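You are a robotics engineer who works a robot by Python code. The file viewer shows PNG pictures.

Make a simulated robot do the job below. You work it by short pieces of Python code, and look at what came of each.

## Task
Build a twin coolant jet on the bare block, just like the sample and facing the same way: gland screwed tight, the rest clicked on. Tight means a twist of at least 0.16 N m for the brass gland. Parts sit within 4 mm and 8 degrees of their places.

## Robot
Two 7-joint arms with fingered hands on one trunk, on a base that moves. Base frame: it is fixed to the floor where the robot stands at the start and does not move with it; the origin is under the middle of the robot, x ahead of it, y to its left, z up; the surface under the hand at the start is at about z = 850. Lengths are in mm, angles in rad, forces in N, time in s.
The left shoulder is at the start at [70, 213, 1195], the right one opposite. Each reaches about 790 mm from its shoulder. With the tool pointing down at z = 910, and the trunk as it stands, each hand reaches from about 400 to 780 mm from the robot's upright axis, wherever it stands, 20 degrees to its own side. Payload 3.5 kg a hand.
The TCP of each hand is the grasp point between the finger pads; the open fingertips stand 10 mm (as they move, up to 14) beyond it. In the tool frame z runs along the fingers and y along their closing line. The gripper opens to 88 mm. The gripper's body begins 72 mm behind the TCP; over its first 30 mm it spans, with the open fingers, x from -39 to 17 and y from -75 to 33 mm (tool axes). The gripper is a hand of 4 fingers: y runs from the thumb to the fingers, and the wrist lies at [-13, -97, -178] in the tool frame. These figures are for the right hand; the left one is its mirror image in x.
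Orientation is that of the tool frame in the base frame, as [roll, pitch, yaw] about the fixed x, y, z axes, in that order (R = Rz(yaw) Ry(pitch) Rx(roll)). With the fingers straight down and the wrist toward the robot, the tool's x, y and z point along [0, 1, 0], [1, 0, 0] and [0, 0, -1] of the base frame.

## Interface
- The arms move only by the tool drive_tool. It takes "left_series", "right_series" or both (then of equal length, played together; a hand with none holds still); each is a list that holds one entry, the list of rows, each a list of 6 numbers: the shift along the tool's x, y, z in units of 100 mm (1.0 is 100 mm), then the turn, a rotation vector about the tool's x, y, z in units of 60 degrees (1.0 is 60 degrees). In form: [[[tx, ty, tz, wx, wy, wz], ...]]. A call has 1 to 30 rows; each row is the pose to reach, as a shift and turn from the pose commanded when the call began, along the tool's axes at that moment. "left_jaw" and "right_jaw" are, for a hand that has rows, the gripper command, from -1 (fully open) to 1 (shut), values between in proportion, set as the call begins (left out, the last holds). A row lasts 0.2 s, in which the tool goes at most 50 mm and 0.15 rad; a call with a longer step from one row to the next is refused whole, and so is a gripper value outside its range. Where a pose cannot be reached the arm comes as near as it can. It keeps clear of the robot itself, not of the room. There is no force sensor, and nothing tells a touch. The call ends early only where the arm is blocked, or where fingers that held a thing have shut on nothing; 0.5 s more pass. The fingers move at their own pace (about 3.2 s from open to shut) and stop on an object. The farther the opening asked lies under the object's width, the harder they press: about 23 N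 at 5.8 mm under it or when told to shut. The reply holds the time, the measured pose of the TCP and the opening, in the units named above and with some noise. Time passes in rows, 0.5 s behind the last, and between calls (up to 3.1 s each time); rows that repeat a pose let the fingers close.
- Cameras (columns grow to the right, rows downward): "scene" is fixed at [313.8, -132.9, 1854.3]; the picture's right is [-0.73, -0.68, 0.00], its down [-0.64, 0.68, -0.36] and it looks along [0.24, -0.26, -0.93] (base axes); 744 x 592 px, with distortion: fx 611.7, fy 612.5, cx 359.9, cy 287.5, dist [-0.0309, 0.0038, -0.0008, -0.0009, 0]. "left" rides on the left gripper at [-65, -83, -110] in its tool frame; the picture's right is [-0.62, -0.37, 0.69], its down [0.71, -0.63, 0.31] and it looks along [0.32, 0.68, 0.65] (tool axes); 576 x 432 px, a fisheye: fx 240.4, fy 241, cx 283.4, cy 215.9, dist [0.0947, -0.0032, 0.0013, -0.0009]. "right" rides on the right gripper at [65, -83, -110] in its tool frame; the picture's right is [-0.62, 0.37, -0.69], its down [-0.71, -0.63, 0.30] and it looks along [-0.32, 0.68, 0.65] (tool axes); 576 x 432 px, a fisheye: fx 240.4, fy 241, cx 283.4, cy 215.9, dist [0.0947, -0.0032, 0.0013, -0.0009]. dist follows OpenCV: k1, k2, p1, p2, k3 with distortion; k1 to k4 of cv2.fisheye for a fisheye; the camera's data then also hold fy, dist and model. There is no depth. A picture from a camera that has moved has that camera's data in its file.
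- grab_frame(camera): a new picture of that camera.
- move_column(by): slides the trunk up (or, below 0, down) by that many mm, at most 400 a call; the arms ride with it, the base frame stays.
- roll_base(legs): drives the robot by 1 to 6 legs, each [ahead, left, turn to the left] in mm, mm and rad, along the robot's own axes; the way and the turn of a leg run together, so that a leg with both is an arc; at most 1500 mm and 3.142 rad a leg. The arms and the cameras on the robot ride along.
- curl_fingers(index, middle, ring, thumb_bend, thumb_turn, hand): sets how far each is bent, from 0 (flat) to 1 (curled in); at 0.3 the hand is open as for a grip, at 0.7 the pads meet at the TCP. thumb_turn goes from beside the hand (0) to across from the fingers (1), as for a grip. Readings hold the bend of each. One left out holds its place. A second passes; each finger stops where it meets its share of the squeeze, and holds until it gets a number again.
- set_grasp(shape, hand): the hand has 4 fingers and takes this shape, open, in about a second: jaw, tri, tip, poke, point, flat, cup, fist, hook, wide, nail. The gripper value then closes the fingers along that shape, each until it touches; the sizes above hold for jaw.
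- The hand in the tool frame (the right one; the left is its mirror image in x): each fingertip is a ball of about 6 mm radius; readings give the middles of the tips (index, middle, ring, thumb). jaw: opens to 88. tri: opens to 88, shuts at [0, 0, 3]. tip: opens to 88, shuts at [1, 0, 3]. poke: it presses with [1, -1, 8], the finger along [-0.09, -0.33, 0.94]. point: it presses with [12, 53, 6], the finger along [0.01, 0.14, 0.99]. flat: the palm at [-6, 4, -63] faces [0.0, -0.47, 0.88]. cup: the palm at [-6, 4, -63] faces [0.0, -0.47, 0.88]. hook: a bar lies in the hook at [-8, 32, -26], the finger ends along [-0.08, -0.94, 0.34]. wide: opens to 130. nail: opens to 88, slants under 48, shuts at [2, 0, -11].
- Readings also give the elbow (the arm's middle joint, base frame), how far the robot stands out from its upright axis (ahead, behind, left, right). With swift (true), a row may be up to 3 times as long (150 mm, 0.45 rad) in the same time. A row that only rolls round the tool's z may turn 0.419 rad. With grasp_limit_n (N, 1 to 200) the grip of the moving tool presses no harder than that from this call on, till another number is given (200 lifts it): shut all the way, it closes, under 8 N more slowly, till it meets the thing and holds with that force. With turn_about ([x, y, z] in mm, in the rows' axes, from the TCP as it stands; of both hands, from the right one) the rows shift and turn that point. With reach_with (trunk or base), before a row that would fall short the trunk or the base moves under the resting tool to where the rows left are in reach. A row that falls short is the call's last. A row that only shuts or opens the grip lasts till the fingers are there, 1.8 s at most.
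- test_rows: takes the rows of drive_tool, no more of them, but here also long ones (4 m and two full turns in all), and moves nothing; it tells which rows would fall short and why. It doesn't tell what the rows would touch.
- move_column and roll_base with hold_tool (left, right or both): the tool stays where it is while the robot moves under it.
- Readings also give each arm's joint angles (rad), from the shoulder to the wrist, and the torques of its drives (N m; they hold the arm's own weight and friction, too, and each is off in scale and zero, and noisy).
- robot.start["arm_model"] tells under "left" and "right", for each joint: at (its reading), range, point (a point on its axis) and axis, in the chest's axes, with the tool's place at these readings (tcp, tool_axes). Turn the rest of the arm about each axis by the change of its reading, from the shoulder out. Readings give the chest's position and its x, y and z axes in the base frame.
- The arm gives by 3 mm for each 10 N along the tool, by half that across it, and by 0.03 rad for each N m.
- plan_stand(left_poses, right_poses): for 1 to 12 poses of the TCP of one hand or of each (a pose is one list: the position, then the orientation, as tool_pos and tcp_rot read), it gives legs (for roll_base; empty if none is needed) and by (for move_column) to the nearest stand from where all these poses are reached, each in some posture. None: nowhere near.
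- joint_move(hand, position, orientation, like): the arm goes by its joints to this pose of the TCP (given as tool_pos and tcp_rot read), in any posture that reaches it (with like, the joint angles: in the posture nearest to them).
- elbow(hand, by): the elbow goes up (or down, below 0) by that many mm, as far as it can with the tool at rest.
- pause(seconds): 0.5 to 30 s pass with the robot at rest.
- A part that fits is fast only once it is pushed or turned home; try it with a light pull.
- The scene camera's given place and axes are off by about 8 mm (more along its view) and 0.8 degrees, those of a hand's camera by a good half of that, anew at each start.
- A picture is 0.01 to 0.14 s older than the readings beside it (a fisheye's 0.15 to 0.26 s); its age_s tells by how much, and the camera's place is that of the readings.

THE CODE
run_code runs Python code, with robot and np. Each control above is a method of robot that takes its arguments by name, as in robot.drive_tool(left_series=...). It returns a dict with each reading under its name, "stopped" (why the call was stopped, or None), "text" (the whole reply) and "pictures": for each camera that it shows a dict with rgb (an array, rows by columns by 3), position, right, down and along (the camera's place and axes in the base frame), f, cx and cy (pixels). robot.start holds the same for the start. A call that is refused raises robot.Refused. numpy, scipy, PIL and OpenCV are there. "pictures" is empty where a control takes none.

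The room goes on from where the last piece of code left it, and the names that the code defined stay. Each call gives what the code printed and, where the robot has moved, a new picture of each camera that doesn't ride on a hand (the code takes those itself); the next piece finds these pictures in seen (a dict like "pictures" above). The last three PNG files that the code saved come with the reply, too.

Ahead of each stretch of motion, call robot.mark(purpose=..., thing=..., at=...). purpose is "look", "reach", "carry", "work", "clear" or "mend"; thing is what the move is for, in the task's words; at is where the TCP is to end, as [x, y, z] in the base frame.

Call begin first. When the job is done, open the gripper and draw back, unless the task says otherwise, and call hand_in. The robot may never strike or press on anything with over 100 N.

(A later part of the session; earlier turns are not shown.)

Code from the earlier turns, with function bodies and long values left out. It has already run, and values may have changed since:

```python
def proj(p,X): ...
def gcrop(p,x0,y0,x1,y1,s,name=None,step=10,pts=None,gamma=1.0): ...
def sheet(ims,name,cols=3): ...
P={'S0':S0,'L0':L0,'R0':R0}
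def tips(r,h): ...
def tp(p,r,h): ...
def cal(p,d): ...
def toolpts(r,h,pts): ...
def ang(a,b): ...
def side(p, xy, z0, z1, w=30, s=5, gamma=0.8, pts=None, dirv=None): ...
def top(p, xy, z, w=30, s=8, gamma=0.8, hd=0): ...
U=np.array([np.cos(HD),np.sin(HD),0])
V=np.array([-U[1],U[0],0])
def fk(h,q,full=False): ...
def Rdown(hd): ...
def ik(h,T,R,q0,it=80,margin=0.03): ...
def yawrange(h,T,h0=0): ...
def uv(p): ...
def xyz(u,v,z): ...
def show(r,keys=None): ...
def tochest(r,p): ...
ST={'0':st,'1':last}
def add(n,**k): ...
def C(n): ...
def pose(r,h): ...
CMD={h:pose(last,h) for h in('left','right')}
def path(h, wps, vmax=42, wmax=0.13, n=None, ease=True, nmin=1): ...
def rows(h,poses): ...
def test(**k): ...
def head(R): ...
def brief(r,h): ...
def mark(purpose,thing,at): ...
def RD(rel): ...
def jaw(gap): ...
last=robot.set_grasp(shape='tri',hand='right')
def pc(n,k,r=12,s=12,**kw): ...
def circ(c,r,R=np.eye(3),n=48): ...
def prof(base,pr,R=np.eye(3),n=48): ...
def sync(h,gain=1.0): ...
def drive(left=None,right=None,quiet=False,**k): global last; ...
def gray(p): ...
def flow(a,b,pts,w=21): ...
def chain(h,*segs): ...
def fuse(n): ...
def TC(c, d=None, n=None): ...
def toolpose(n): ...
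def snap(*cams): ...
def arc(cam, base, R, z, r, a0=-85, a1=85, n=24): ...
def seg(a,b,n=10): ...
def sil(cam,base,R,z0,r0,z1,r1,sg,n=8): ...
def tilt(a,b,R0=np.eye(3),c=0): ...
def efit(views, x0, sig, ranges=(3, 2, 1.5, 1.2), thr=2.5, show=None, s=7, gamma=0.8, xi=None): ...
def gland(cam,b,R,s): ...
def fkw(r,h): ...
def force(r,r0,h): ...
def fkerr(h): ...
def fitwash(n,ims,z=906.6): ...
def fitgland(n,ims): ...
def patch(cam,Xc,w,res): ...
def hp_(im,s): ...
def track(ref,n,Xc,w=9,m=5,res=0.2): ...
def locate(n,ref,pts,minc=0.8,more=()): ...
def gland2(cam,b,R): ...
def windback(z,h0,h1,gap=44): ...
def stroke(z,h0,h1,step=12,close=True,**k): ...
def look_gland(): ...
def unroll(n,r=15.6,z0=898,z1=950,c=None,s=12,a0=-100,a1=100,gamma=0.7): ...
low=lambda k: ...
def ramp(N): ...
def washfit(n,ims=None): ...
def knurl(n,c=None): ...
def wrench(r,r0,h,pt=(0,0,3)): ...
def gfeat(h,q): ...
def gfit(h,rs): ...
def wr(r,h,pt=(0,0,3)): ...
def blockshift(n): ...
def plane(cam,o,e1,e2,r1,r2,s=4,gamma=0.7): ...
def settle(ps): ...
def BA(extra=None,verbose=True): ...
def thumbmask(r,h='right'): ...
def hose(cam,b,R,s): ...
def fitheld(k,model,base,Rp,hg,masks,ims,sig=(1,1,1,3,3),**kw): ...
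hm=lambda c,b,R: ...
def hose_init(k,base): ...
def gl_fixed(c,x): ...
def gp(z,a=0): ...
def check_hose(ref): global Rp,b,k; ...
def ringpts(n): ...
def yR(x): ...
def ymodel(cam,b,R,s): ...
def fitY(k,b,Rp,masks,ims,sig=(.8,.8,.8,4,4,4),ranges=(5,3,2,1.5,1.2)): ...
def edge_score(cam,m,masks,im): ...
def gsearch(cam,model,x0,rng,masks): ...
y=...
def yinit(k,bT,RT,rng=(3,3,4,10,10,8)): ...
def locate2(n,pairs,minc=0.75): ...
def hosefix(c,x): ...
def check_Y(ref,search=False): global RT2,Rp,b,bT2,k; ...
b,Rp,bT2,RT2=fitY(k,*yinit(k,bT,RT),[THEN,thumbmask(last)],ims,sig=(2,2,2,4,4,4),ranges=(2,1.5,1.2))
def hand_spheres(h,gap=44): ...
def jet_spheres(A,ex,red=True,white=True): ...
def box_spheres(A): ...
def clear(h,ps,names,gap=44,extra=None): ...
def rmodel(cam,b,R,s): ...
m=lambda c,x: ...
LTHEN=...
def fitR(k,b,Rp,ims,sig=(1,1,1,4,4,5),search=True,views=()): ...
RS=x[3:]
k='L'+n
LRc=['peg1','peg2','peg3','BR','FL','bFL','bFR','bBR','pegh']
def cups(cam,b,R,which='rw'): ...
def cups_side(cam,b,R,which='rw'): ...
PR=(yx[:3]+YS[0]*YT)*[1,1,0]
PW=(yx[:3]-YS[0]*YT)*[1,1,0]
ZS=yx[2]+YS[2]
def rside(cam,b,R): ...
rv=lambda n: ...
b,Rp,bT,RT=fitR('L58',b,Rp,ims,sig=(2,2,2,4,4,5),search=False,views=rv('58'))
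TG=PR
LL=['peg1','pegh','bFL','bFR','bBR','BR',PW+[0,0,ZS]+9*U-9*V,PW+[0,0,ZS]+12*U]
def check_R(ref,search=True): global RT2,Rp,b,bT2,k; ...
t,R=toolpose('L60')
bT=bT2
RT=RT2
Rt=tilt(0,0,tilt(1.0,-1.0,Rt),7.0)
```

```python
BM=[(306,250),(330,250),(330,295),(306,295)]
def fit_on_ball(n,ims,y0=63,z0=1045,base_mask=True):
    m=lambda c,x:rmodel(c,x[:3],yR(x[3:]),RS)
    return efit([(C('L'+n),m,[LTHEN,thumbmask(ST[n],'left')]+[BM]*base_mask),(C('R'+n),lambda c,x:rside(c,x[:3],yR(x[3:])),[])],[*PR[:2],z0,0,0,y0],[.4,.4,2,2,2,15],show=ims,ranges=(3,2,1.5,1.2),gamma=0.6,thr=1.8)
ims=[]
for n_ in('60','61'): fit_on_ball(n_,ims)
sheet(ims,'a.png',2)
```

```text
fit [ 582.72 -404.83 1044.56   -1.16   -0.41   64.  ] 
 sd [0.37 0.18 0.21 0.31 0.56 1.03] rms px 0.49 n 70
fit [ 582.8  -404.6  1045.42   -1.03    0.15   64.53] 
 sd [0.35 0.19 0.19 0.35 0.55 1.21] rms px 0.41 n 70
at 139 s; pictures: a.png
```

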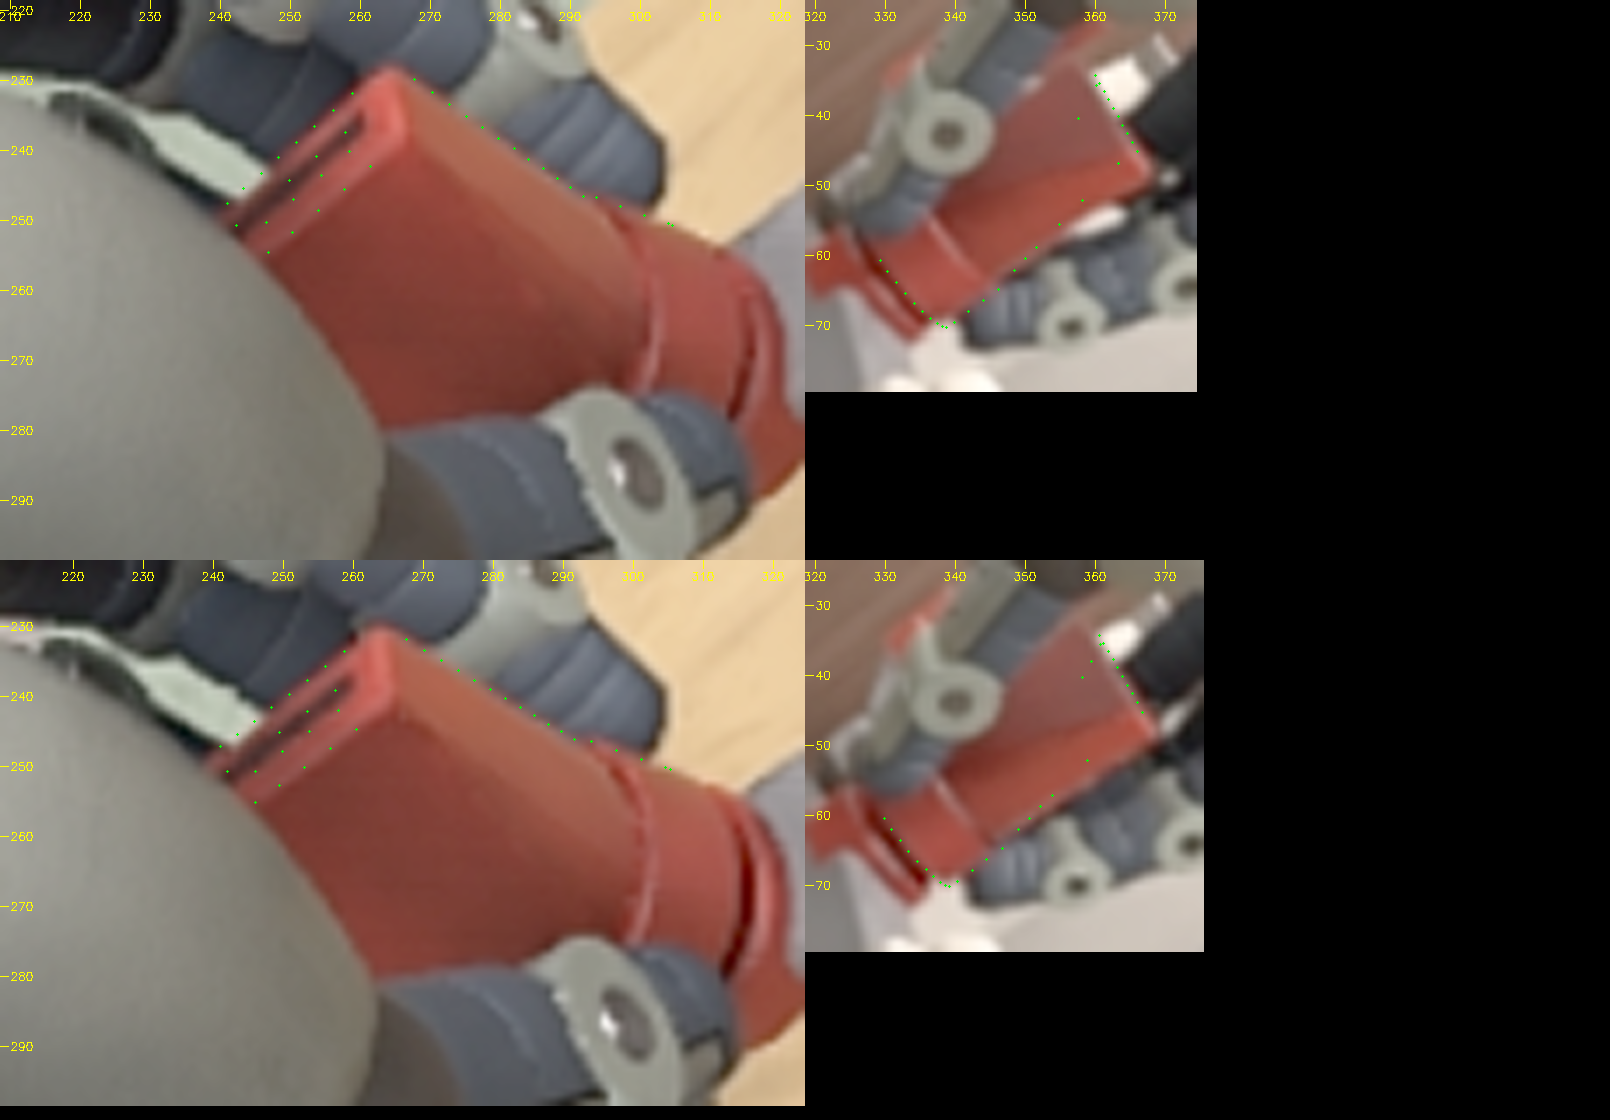

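```python
mark('mend','red flat nozzle',CMD['left'][0]+[-0.8,0,4.5])
p,R=CMD['left'];R2=tilt(0,0,tilt(-0.5,0.8,R),-2)
drive(left=[(p+[-0.4,0,2.2],R),(p+[-0.8,0,4.5],R2),(p+[-0.8,0,4.5],R2),(p+[-0.8,0,4.5],R2)])
RT=toolpose('L61')[1].T@yR([0,0,69]);bT=np.array([3.6,-0.3,9.4])
check_R('L61')
ims=[];fit_on_ball(k[1:],ims,np.degrees(np.arctan2(Rp[1,0],Rp[0,0])),b[2])
```

```text
left t 140.5 pos [ 582.7 -408.3 1060.4] err [ 1.23 -0.43  1.48] rot err [0.31 0.09 0.66] hd -11.4 gap 15.4 
  tips [[-4.8, 14.1, 2.7], [9.7, 13.3, 2.7], [23.5, 8.0, 1.0], [-1.6, -14.5, 1.8]] bend [0.64, 0.63, 0.68, 0.61, 1.0] 
  q [2.346, -0.127, 1.059, 1.698, 1.082, -0.063, 0.361] tau [11.84, 4.11, 3.5, -3.53, 0.32, 0.42, 0.01] chest z 1196.3
   {"left joints allow a turn about the tool's z of": [3.316, -0.349]}
snap 62
L62 ncc [0.96, 0.96, 0.98, 0.96, 0.96, 0.94, 0.93, 0.92] DP [-0.81 -0.14 -0.02 -0.1   0.05  0.08] res [0.24 0.03 0.14 0.16 0.16 0.15 0.07 0.58] tool [ 582.8  -408.06 1061.23]
R62 ncc [0.98, 0.98, 0.98, 0.96, 0.92, 0.98, 0.98, 0.99, 0.97] DP [ 0.01 -0.14  0.08  0.   -0.01  0.05] res [0.13 0.13 0.04 0.07 0.05 0.05 0.18 0.14 0.01] tool [ 419.19 -599.11 1009.07]
search [ 585.   -405.5  1060.63   -0.23    1.02   72.09] 26.28091812133789
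fit [ 583.48 -405.32 1061.47    0.51    1.1    76.46] 
 sd [0.44 0.17 0.53 0.25 0.6  1.29] rms px 0.56 n 52
base [ 583.28 -405.23 1051.47] tilt,yaw [ 0.51  1.1  76.46] in tool [ 3.21 -0.17  9.65] grip [ 2.81  0.12 -0.34]
fit [ 583.58 -405.22 1061.28    0.6     1.28   76.79] 
 sd [0.24 0.1  0.18 0.22 0.45 1.1 ] rms px 0.48 n 83
base [ 583.36 -405.11 1051.28] tilt,yaw [ 0.6   1.28 76.79] in tool [ 3.35 -0.12  9.83] grip [ 2.94  0.2  -0.15]
off [   0.52   -0.66 1051.28] cmd err [ 1.33 -0.19  2.31] F [-0.4   0.48  0.19  0.   -0.01 -0.05]
fit [ 582.9  -404.99 1051.26    0.79    1.68   77.48] 
 sd [0.35 0.23 0.18 0.36 0.55 1.12] rms px 0.52 n 71
at 140 s; pictures: scene, a.png
```

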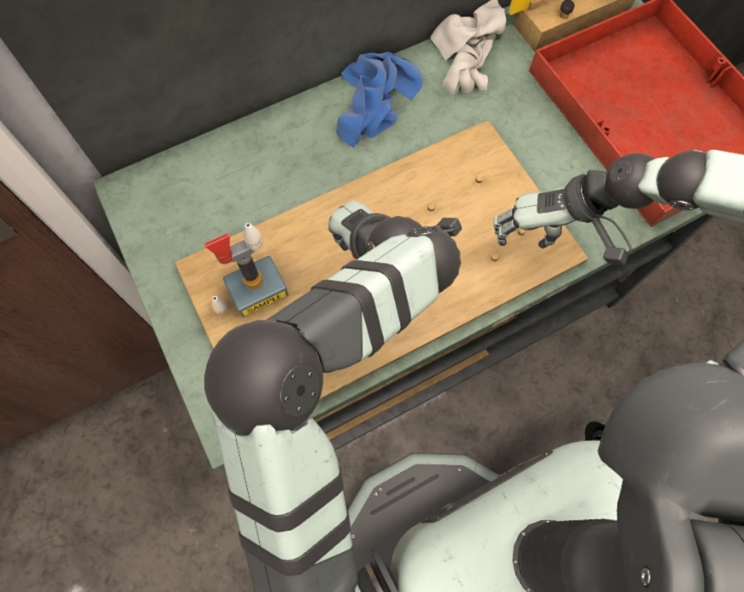

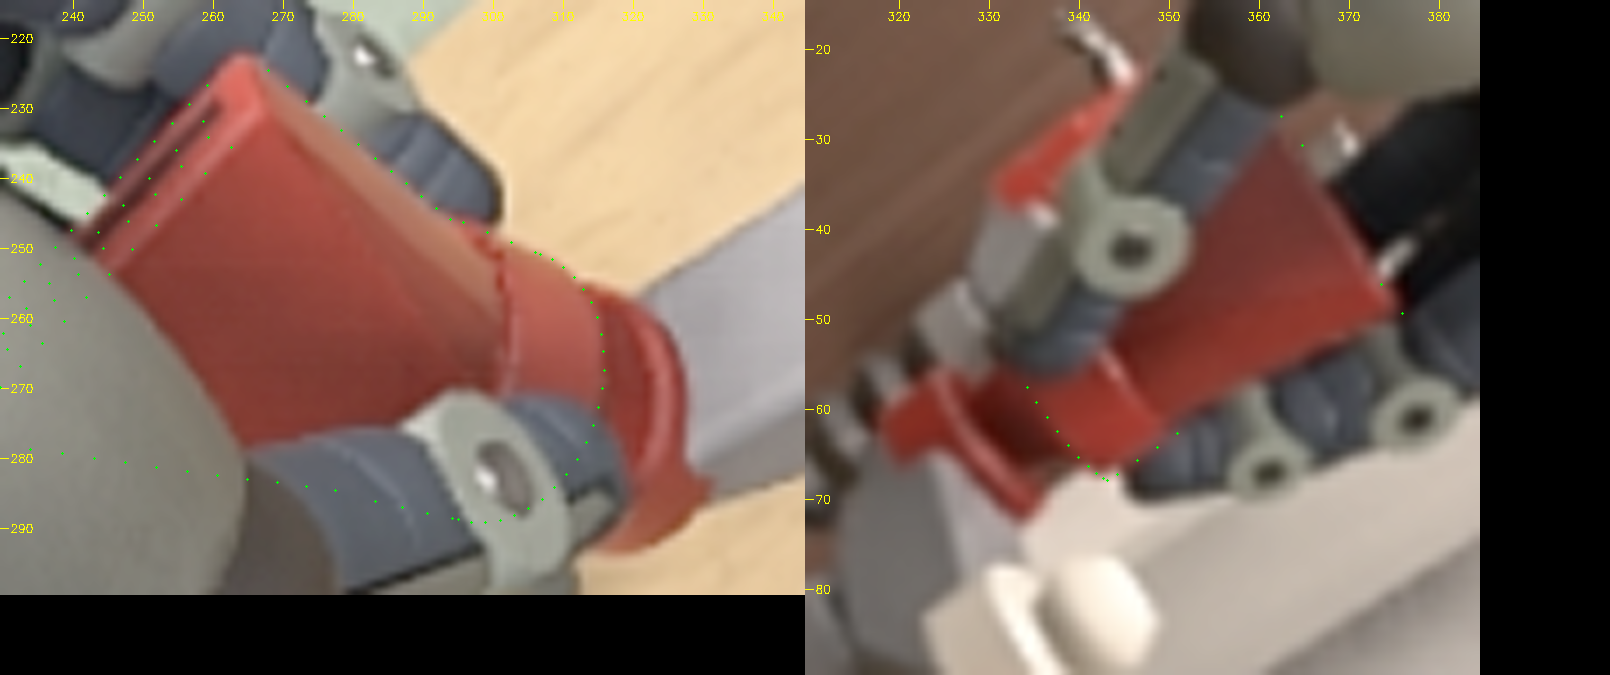

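```python
t,R=toolpose('L62');CMD['left']=(t-[0.4,0,0.8],CMD['left'][1]);bT=np.array([3.4,-0.3,9.7]);RT=RT2;OFF=np.array([-0.2,-0.1,0]);Rt=tilt(0,0,tilt(-0.5,-1.1,CMD['left'][1]),-6)
mark('carry','red flat nozzle',gp(1041)[0])
drive(left=[gp(1050.3,3),gp(1050),gp(1048.5),gp(1046.5),gp(1045),gp(1044.8),gp(1044.8)])
def check_R2(ref,y0=68):
    global k,y
    n=snap('left','right');k='L'+n;ims=[]
    locate2(k,[(ref,LL)]);locate2('R'+n,[('R55',LRc)]);t,R=toolpose(k)
    m=lambda c,x:rmodel(c,x[:3],yR(x[3:]),RS)
    xi=gsearch(C(k),m,[*PR[:2],t[2]-9.5,0,0,y0],[.8,.8,1.5,3,3,12],[LTHEN,thumbmask(last,'left'),BM])
    y=fit_on_ball(n,ims,xi[5]+1,xi[2]);print('cmd err',t-CMD['left'][0],'F',wr(last,'left',(3,0,8)))
    sheet([gcrop(P[k],230,215,345,300,7,gamma=0.6,pts=proj(C(k),np.vstack([a for a,_ in m(C(k),y)]))),gcrop(P['R'+n],310,15,385,90,9,gamma=0.8)],'a.png',2)
check_R2('L62')
```

```text
left t 141.9 pos [ 580.9 -407.5 1054.4] err [-0.79 -0.15 -0.25] rot err [ 0.17 -0.1   0.59] hd -17.4 gap 14.9 
  tips [[-6.2, 12.5, 3.1], [9.7, 13.3, 2.7], [23.5, 8.0, 1.0], [1.3, -14.9, 2.3]] bend [0.65, 0.63, 0.68, 0.62, 1.0] 
  q [2.34, -0.08, 1.045, 1.77, 1.012, 0.021, 0.298] tau [11.42, 4.83, 2.98, -3.35, 0.44, 0.62, 0.05] chest z 1196.3
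   {"left joints allow a turn about the tool's z of": [3.316, -0.524]}
snap 63
L63 ncc [0.95, 0.96, 0.88, 0.9, 0.95, 0.91, 0.88, 0.82] DP [ 0.31 -0.3  -0.22  0.06  0.01 -0.  ] res [0.19 0.11 0.25 0.04 0.03 0.1  0.16 0.39] tool [ 581.56 -407.8  1054.35]
R63 ncc [0.98, 0.98, 0.98, 0.94, 0.92, 0.98, 0.97, 0.99, 0.97] DP [-0.    0.03 -0.1  -0.02 -0.02  0.07] res [0.14 0.11 0.1  0.2  0.09 0.03 0.25 0.11 0.01] tool [ 418.97 -599.19 1009.22]
search [ 582.67 -404.61 1044.82   -1.96   -1.98   67.84] 24.01485252380371
fit [ 582.74 -404.55 1044.43   -2.04    1.84   65.17] 
 sd [0.36 0.16 0.19 0.31 0.56 1.29] rms px 0.45 n 71
cmd err [-0.13 -0.45 -0.3 ] F [ 1.46  0.24 -1.25 -0.01 -0.01 -0.  ]
at 142 s; pictures: scene, a.png
```

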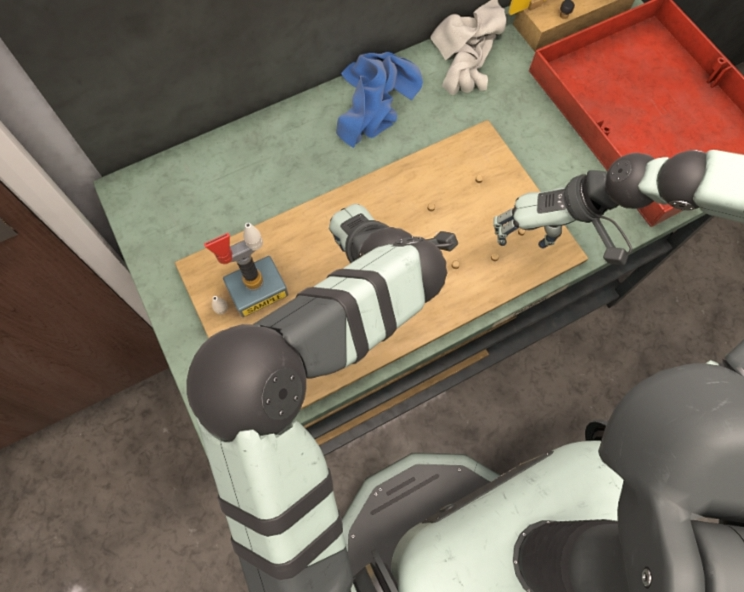

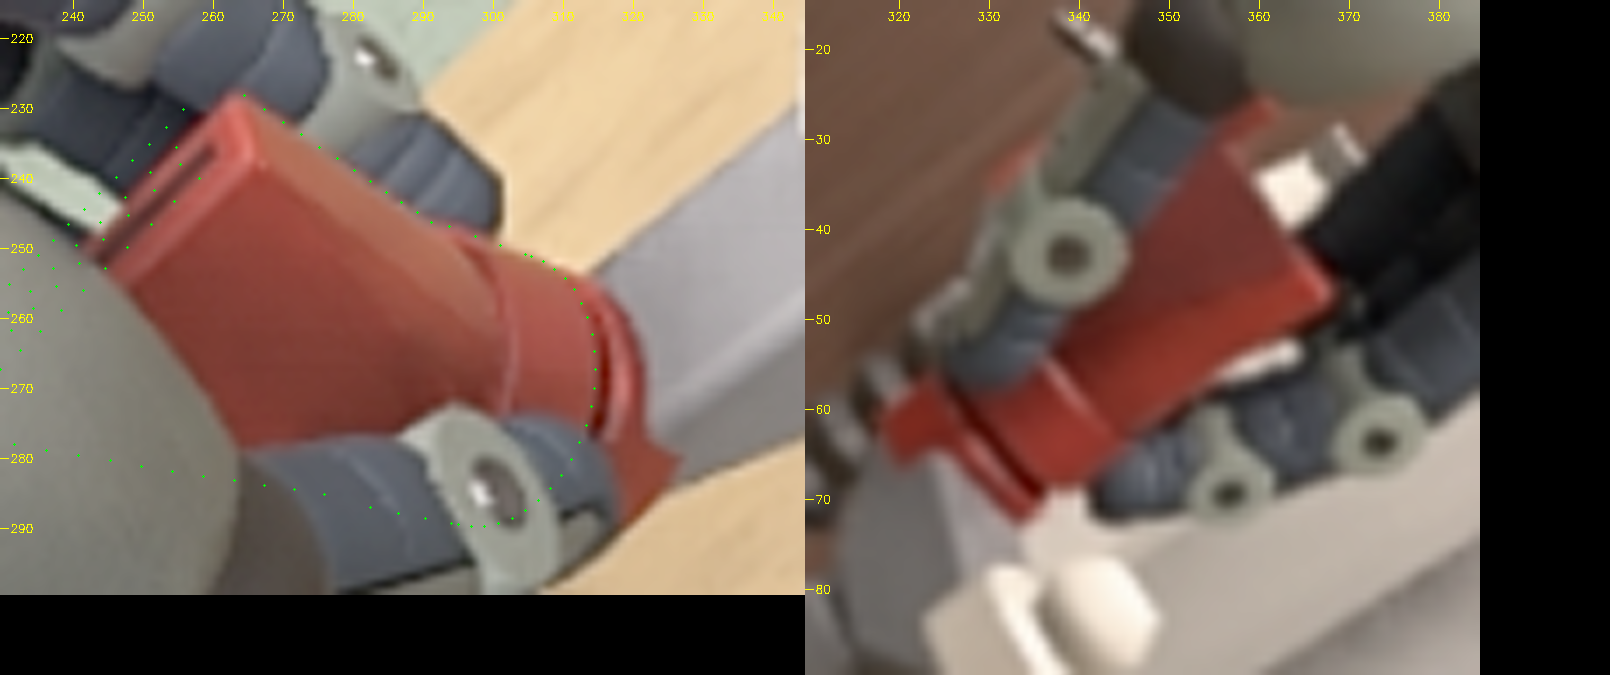

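```python
def fit_on_ball(n,ims,xi,base_mask=True):
    m=lambda c,x:rmodel(c,x[:3],yR(x[3:]),RS)
    return efit([(C('L'+n),m,[LTHEN,thumbmask(ST[n],'left')]+[BM]*base_mask),(C('R'+n),lambda c,x:rside(c,x[:3],yR(x[3:])),[])],[*PR[:2],xi[2],0,0,xi[5]],[.4,.4,2,3,3,15],show=ims,ranges=(1.5,1.2,1.2),gamma=0.6,thr=1.8,xi=xi,s=8)
ims=[];y=fit_on_ball('63',ims,[582.67,-404.61,1044.6,-1.96,-1.98,67.84])
sheet(ims,'a.png',2)
sheet([side(C('R'+n_),PR,z+20,z+52,24,9,gamma=0.9) for n_,z in(('59',1056.1),('60',1044.5),('61',1045.4),('62',1051.3),('63',1044.5))],'r.png',3)
```

```text
fit [ 582.32 -404.71 1044.79   -2.35   -2.35   70.25] 
 sd [0.55 0.21 0.21 0.35 0.77 1.34] rms px 0.48 n 71
at 142 s; pictures: a.png, r.png
```

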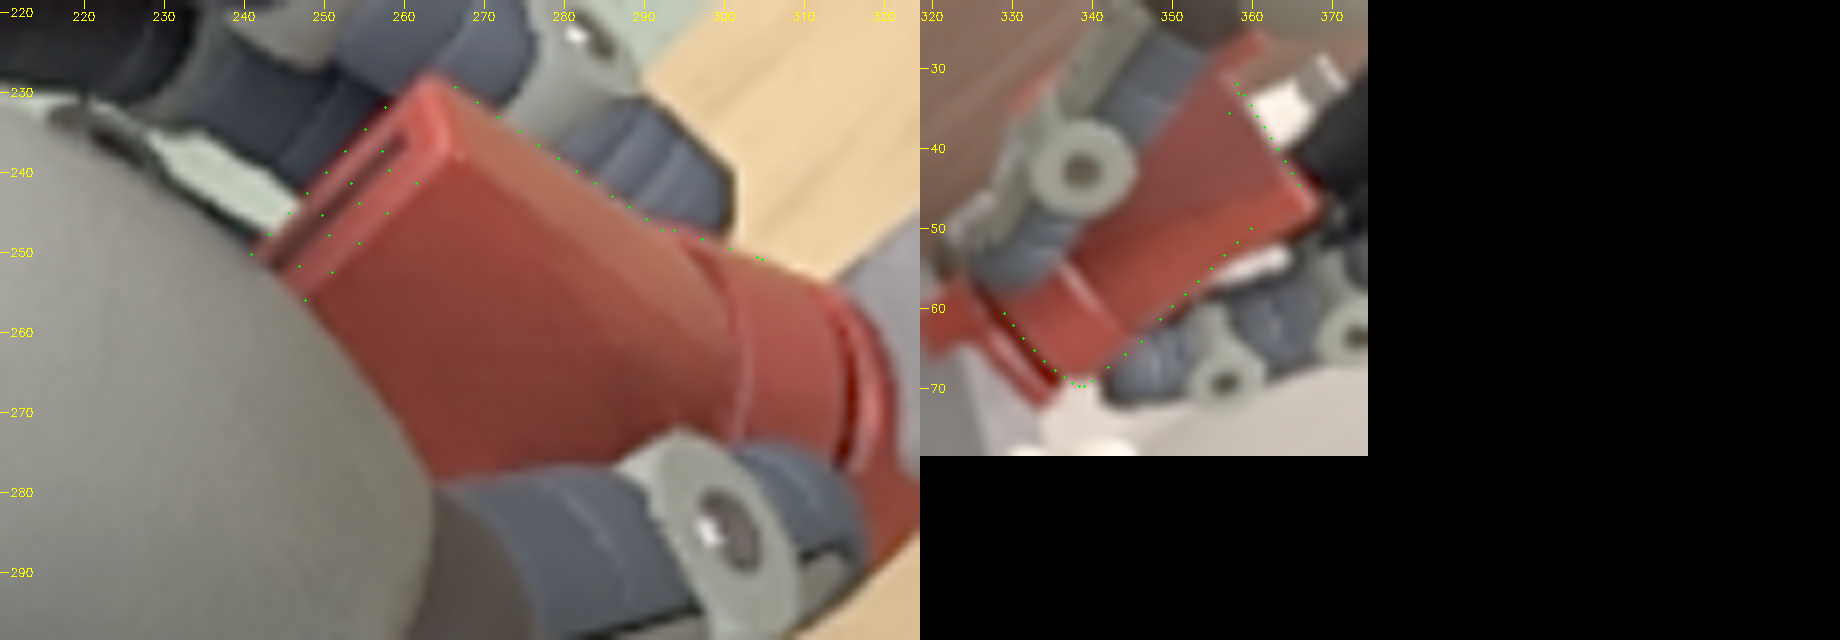

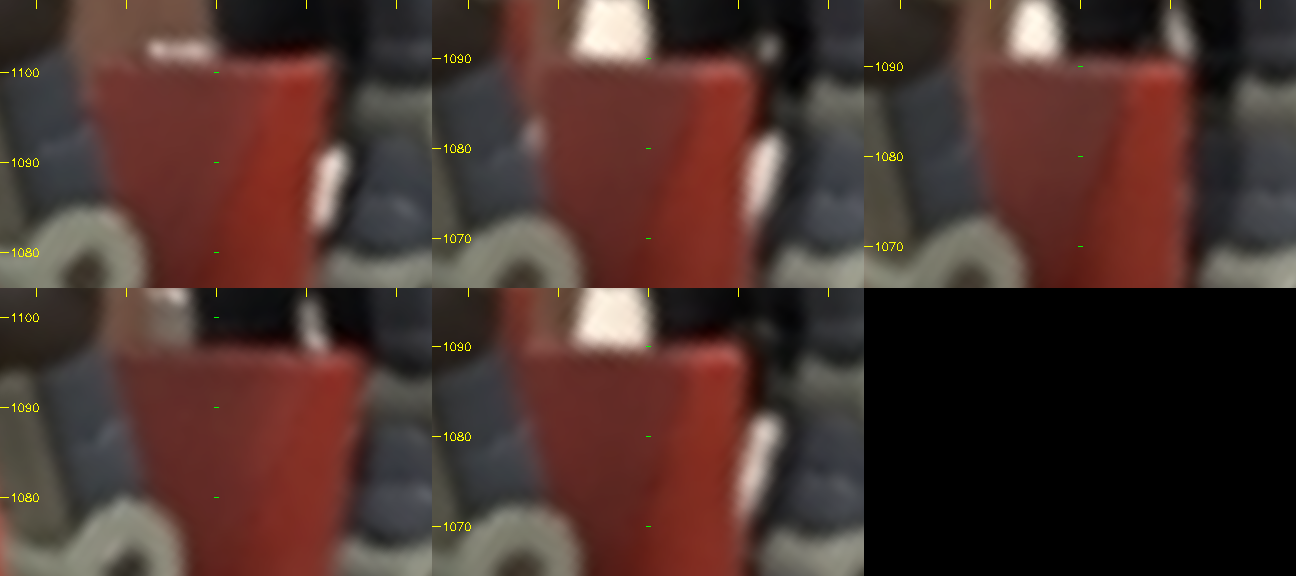

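```python
mark('work','red flat nozzle',gp(1041)[0])
OFF=np.array([0.1,-0.4,0]);Rt=tilt(1.2,1.2,Rt)
drive(left=[gp(z) for z in (1043,1041,1039,1037,1036,1036)])
def check_R2(ref,y0=68):
    global k,y
    n=snap('left','right');k='L'+n;ims=[]
    locate2(k,[(ref,LL)]);locate2('R'+n,[('R55',LRc)]);t,R=toolpose(k)
    m=lambda c,x:rmodel(c,x[:3],yR(x[3:]),RS)
    xi=gsearch(C(k),m,[*PR[:2],t[2]-9.5,0,0,y0],[.8,.8,2.5,4,4,12],[LTHEN,thumbmask(last,'left'),BM])
    y=fit_on_ball(n,ims,xi);print('cmd err',t-CMD['left'][0],'F',wr(last,'left',(3,0,8)))
    sheet([gcrop(P[k],230,215,345,300,7,gamma=0.6,pts=proj(C(k),np.vstack([a for a,_ in m(C(k),y)]))),gcrop(P['R'+n],310,15,385,90,9,gamma=0.8)],'a.png',2)
check_R2('L63')
```

```text
left t 143.3 pos [ 582.5 -409.  1050.1] err [ 0.3  -1.14  4.29] rot err [-0.04 -0.3   0.03] hd -18.0 gap 14.9 
  tips [[-7.5, 11.3, 3.5], [10.4, 14.1, 1.7], [23.5, 8.0, 1.0], [1.0, -16.7, 2.0]] bend [0.66, 0.64, 0.68, 0.61, 1.0] 
  q [2.325, -0.093, 1.035, 1.733, 1.004, -0.007, 0.264] tau [7.89, 3.42, 1.45, -2.49, -0.12, 0.2, 0.1] chest z 1195.3
   {"left joints allow a turn about the tool's z of": [3.142, -0.349]}
snap 64
L64 ncc [0.95, 0.96, 0.93, 0.96, 0.97, 0.94, 0.97, 0.96] DP [ 0.1   1.79 -0.33  0.   -0.07 -0.02] res [0.05 0.06 0.21 0.05 0.06 0.06 0.09 0.08] tool [ 581.75 -407.97 1050.46]
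R64 ncc [0.97, 0.96, 0.98, 0.94, 0.9, 0.97, 0.94, 0.97, 0.97] DP [ 0.37 -0.33  0.13 -0.06  0.01 -0.04] res [0.12 0.29 0.12 0.2  0.23 0.1  0.24 0.03 0.1 ] tool [ 417.64 -598.55 1009.51]
search [ 583.61 -404.05 1042.07    1.74   -1.32   62.99] 24.192956924438477
fit [ 582.37 -404.66 1043.1     0.42   -1.93   65.36] 
 sd [0.51 0.17 0.2  0.29 0.72 1.21] rms px 0.47 n 75
cmd err [-0.45 -0.11  4.66] F [  3.96  -2.62 -11.41  -0.01   0.     0.04]
at 143 s; pictures: scene, a.png
```

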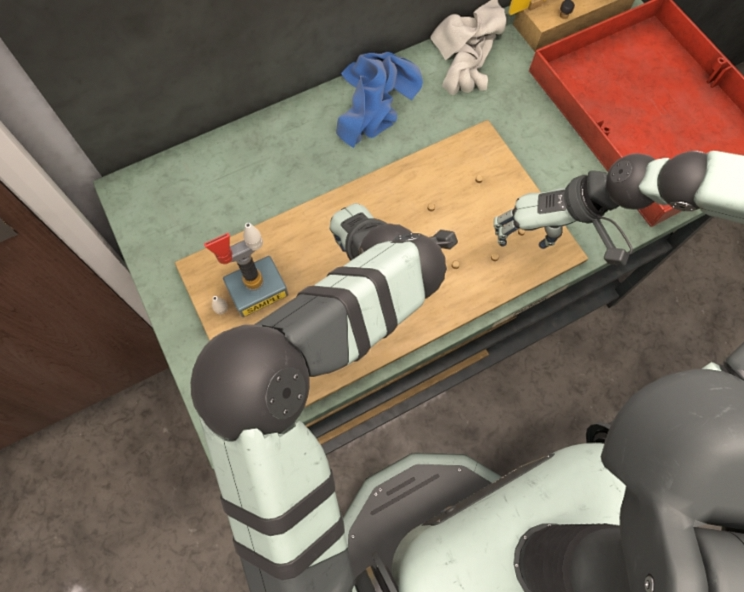

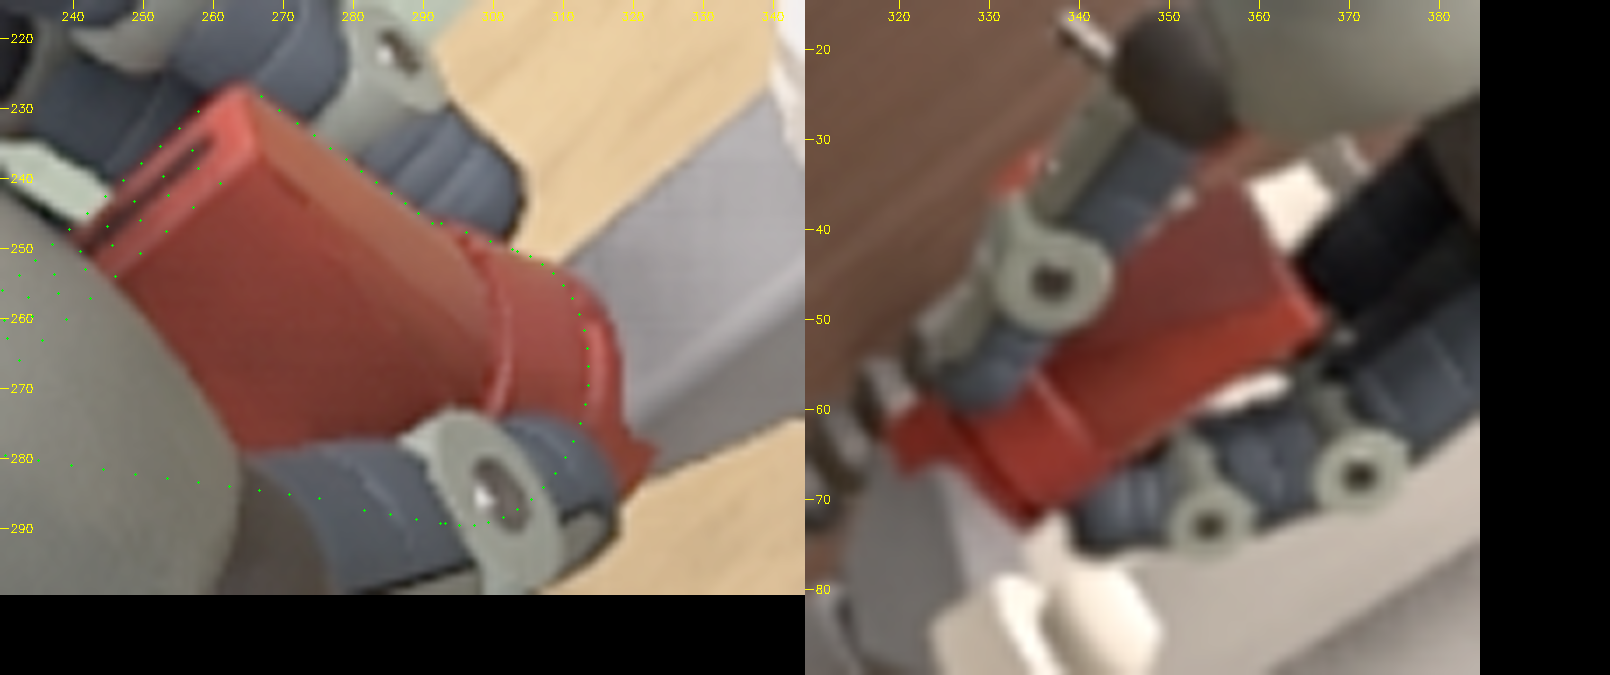

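```python
print(wr(last,'left',(3,0,8)))
mark('work','red flat nozzle',gp(1032.5)[0])
drive(left=[gp(1034),gp(1032.5)])
check_R2('L64')
```

```text
[  3.96  -2.62 -11.41  -0.01   0.     0.04]
left t 144.2 pos [ 582.3 -410.8 1048.7] err [ 0.1  -2.94  6.39] rot err [ 0.02 -0.32  0.14] hd -17.9 gap 14.6 
  tips [[-7.2, 8.8, 1.6], [10.4, 14.1, 1.7], [23.5, 8.0, 1.0], [0.1, -14.3, 1.7]] bend [0.69, 0.64, 0.68, 0.61, 1.0] 
  q [2.32, -0.096, 1.031, 1.733, 1.0, 0.0, 0.265] tau [7.54, 3.07, 0.59, -1.5, 0.38, -0.16, 0.07] chest z 1195.0
   {"left joints allow a turn about the tool's z of": [3.142, -0.349]}
snap 65
L65 ncc [0.95, 0.93, 0.95, 0.96, 0.97, 0.94, 0.96, 0.91] DP [ 0.63  1.53 -0.19  0.12 -0.04 -0.02] res [0.05 0.15 0.03 0.33 0.04 0.27 0.1  0.4 ] tool [ 581.35 -409.8  1047.81]
R65 ncc [0.98, 0.95, 0.99, 0.98, 0.92, 0.97, 0.96, 0.97, 0.98] DP [ 0.   -1.42 -0.15 -0.03 -0.   -0.04] res [0.04 0.27 0.14 0.16 0.21 0.03 0.17 0.09 0.14] tool [ 417.54 -598.76 1009.28]
search [ 583.24 -404.19 1040.75    1.43    1.67   58.74] 23.264205932617188
fit [ 582.54 -404.76 1042.4     0.57   -0.91   62.8 ] 
 sd [0.45 0.17 0.27 0.32 0.74 1.51] rms px 0.57 n 65
cmd err [-0.85 -1.94  5.5 ] F [  3.69  -0.43 -12.73  -0.01  -0.01   0.11]
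at 144 s; pictures: scene, a.png
```

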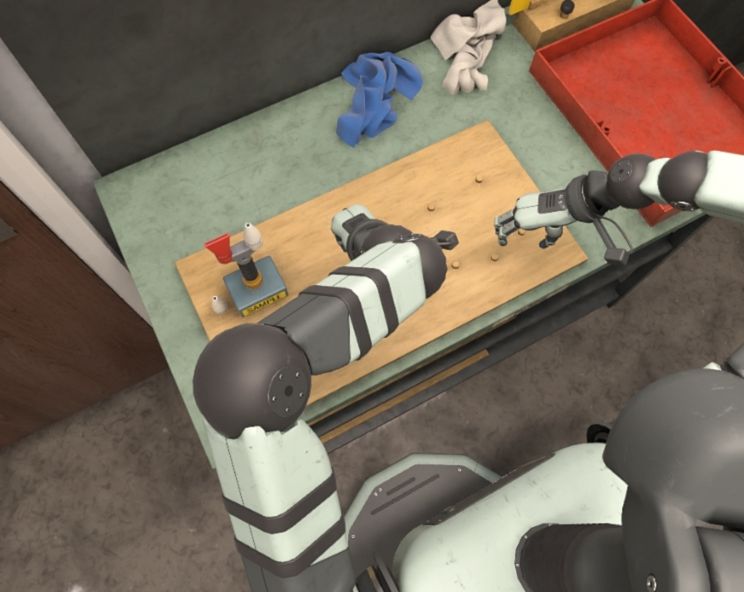

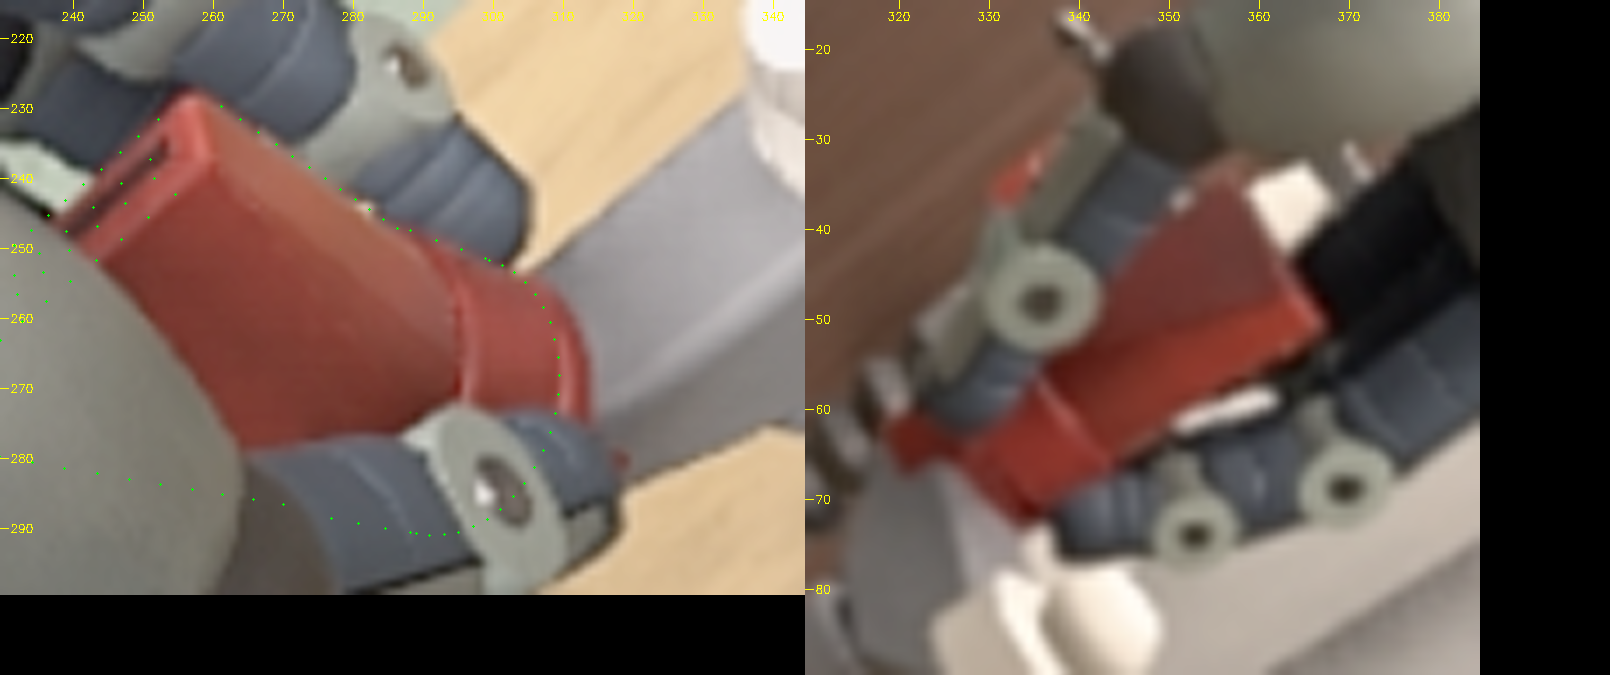

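```python
sheet([gcrop(P['R'+n],305,25,375,90,7,gamma=0.7) for n in('63','64','65')]+[gcrop(P['L'+n],232,220,330,311,5,gamma=0.7) for n in('63','64','65')],'a.png',3)
print(RS)
for n in ('61','62','63','64','65'): print(n,ST[n]['cmd']['left'][0],ST[n]['left_tool_pos'] if 'left_tool_pos' in ST[n] else None,wr(ST[n],'left',(3,0,8)))
print(list(last.keys()))
```

```text
[12.39 12.47 45.5  18.81  3.09  0.51]
61 [ 582.27 -407.87 1054.42] [582.1, -407.8, 1054.4] [ 1.96 -0.17  0.78  0.01  0.    0.04]
62 [ 581.47 -407.87 1058.92] [582.7, -408.3, 1060.4] [-0.4   0.48  0.19  0.   -0.01 -0.05]
63 [ 581.69 -407.35 1054.65] [580.9, -407.5, 1054.4] [ 1.46  0.24 -1.25 -0.01 -0.01 -0.  ]
64 [ 582.2  -407.86 1045.81] [582.5, -409.0, 1050.1] [  3.96  -2.62 -11.41  -0.01   0.     0.04]
65 [ 582.2  -407.86 1042.31] [582.3, -410.8, 1048.7] [  3.69  -0.43 -12.73  -0.01  -0.01   0.11]
['stopped', 'text', 't', 'left_tool_pos', 'left_tcp_rot', 'left_finger_gap', 'left_shape', 'left_bend', 'left_fingertips', 'left_joint angles', 'left_joint torques', 'left_elbow', 'right_tool_pos', 'right_tcp_rot', 'right_finger_gap', 'right_shape', 'right_bend', 'right_fingertips', 'right_joint angles', 'right_joint torques', 'right_elbow', "left joints allow a turn about the tool's z of", 'trunk travel left (down, up)', 'robot x, y, heading', 'stands out', 'chest position', 'chest axes', 'pictures']
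at 144 s; pictures: a.png
```

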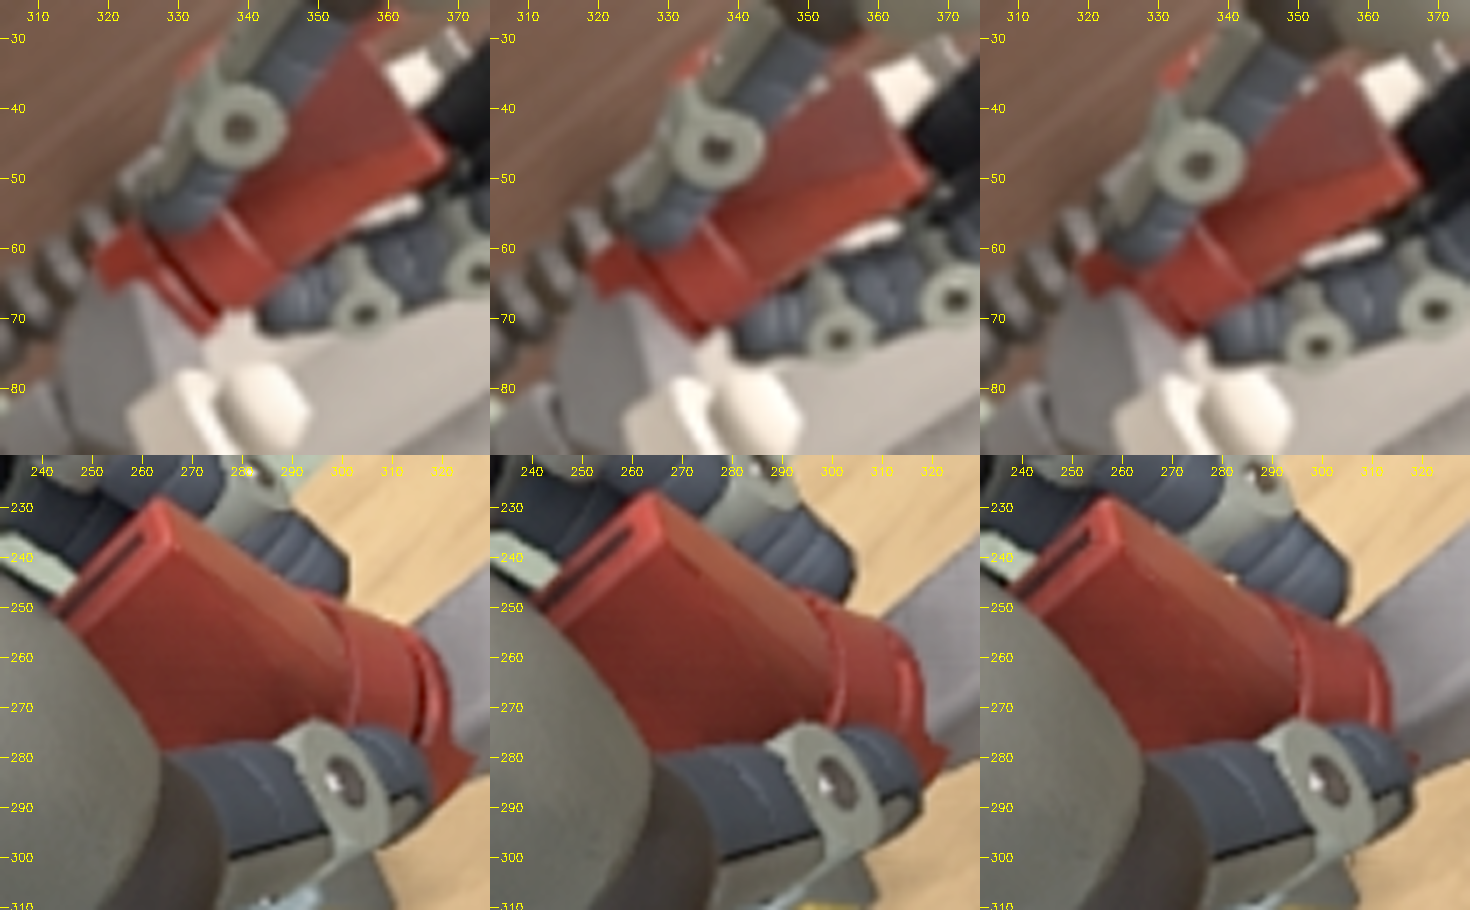

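```python
mark('work','red flat nozzle',gp(1043.5)[0])
drive(left=[gp(1038),gp(1042),gp(1043.5)])
check_R2('L65')
sheet([gcrop(P['R'+n],305,25,375,90,7,gamma=0.7) for n in('64','65','66')]+[gcrop(P['L'+n],232,220,330,311,5,gamma=0.7) for n in('64','65','66')],'a.png',3)
```

```text
left t 145.1 pos [ 580.6 -411.  1050.1] err [-1.6  -3.14 -3.21] rot err [ 0.21  0.28 -0.17] hd -18.2 gap 13.8 
  tips [[-5.5, 9.5, 3.1], [10.0, 15.0, 2.5], [23.5, 8.0, 1.0], [0.1, -14.3, 1.7]] bend [0.68, 0.63, 0.68, 0.62, 1.0] 
  q [2.33, -0.091, 1.038, 1.74, 1.0, -0.016, 0.264] tau [14.72, 7.1, 2.54, -4.66, 1.65, 1.21, 0.15] chest z 1193.9
   {"left joints allow a turn about the tool's z of": [3.142, -0.349]}
snap 66
L66 ncc [0.97, 0.95, 0.95, 0.97, 0.97, 0.91, 0.95, 0.92] DP [ 0.9   1.07  0.36  0.05 -0.06  0.01] res [0.15 0.06 0.06 0.17 0.05 0.13 0.08 0.08] tool [ 580.49 -410.99 1049.26]
R66 ncc [0.99, 0.99, 0.99, 0.96, 0.97, 0.99, 0.97, 0.99, 0.99] DP [ 0.34 -0.14 -0.01 -0.07  0.04  0.02] res [0.01 0.16 0.03 0.22 0.09 0.   0.13 0.01 0.13] tool [ 419.09 -599.83 1008.91]
search [ 583.03 -404.18 1041.01    0.99    0.63   63.38] 23.140453338623047
fit [ 583.01 -404.42 1040.95    0.32    1.09   61.66] 
 sd [0.39 0.15 0.25 0.3  0.65 1.12] rms px 0.52 n 66
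cmd err [-1.71 -3.13 -4.04] F [ 2.78  3.41  5.92 -0.02 -0.02  0.21]
at 145 s; pictures: scene, a.png
```

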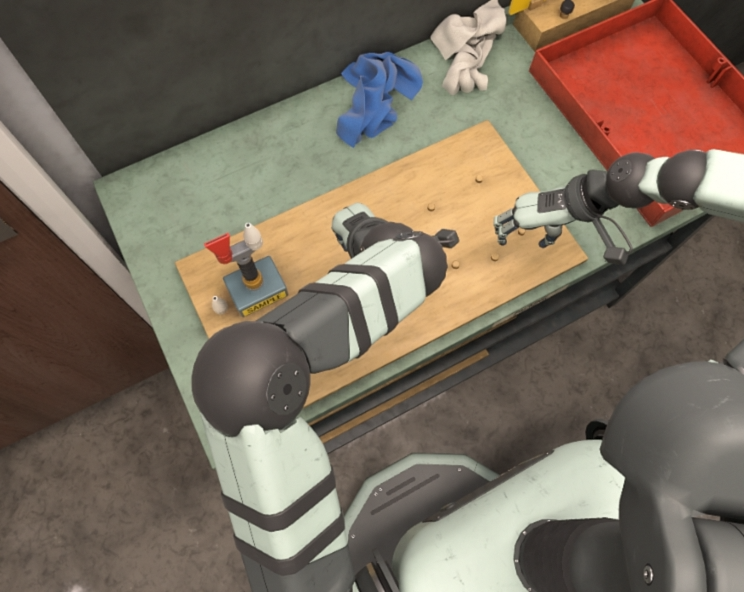

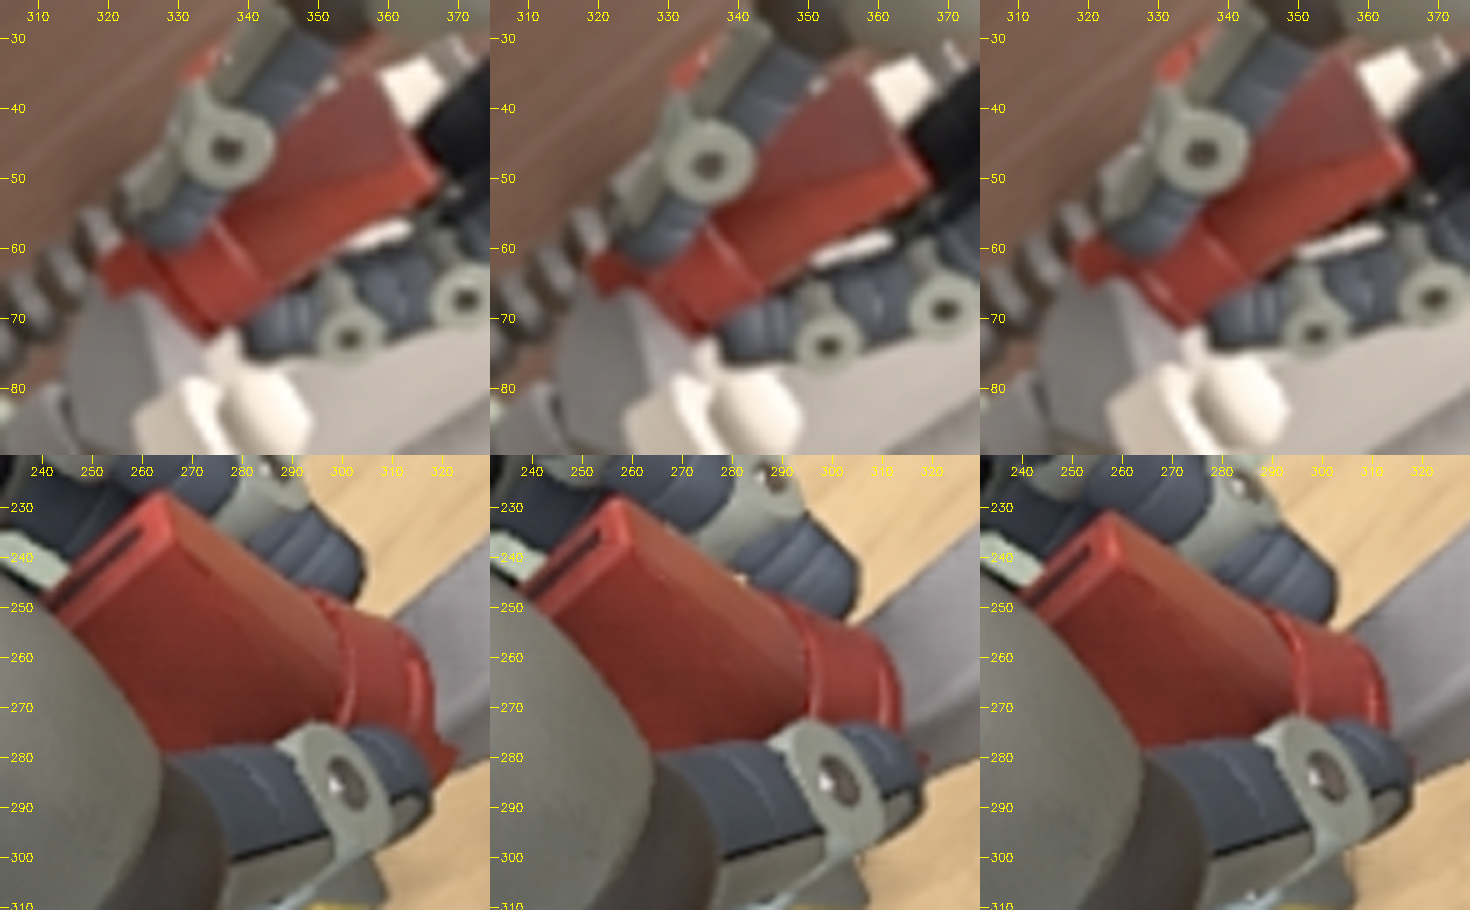

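```python
for k in ['L66','R66']: print(k,C(k)['position'])
ims=[]
for n in ['63','64','65','66']:
    ims.append(top(C('L'+n),np.array([*PR[:2],ZS+45.5+(2.5 if n=='63' else 0)]),30,10) if False else None)
```

```text
L66 [ 488.97 -443.9  1155.31]
R66 [ 318.37 -592.97 1114.96]
at 145 s; pictures: none, as the robot has not moved
```

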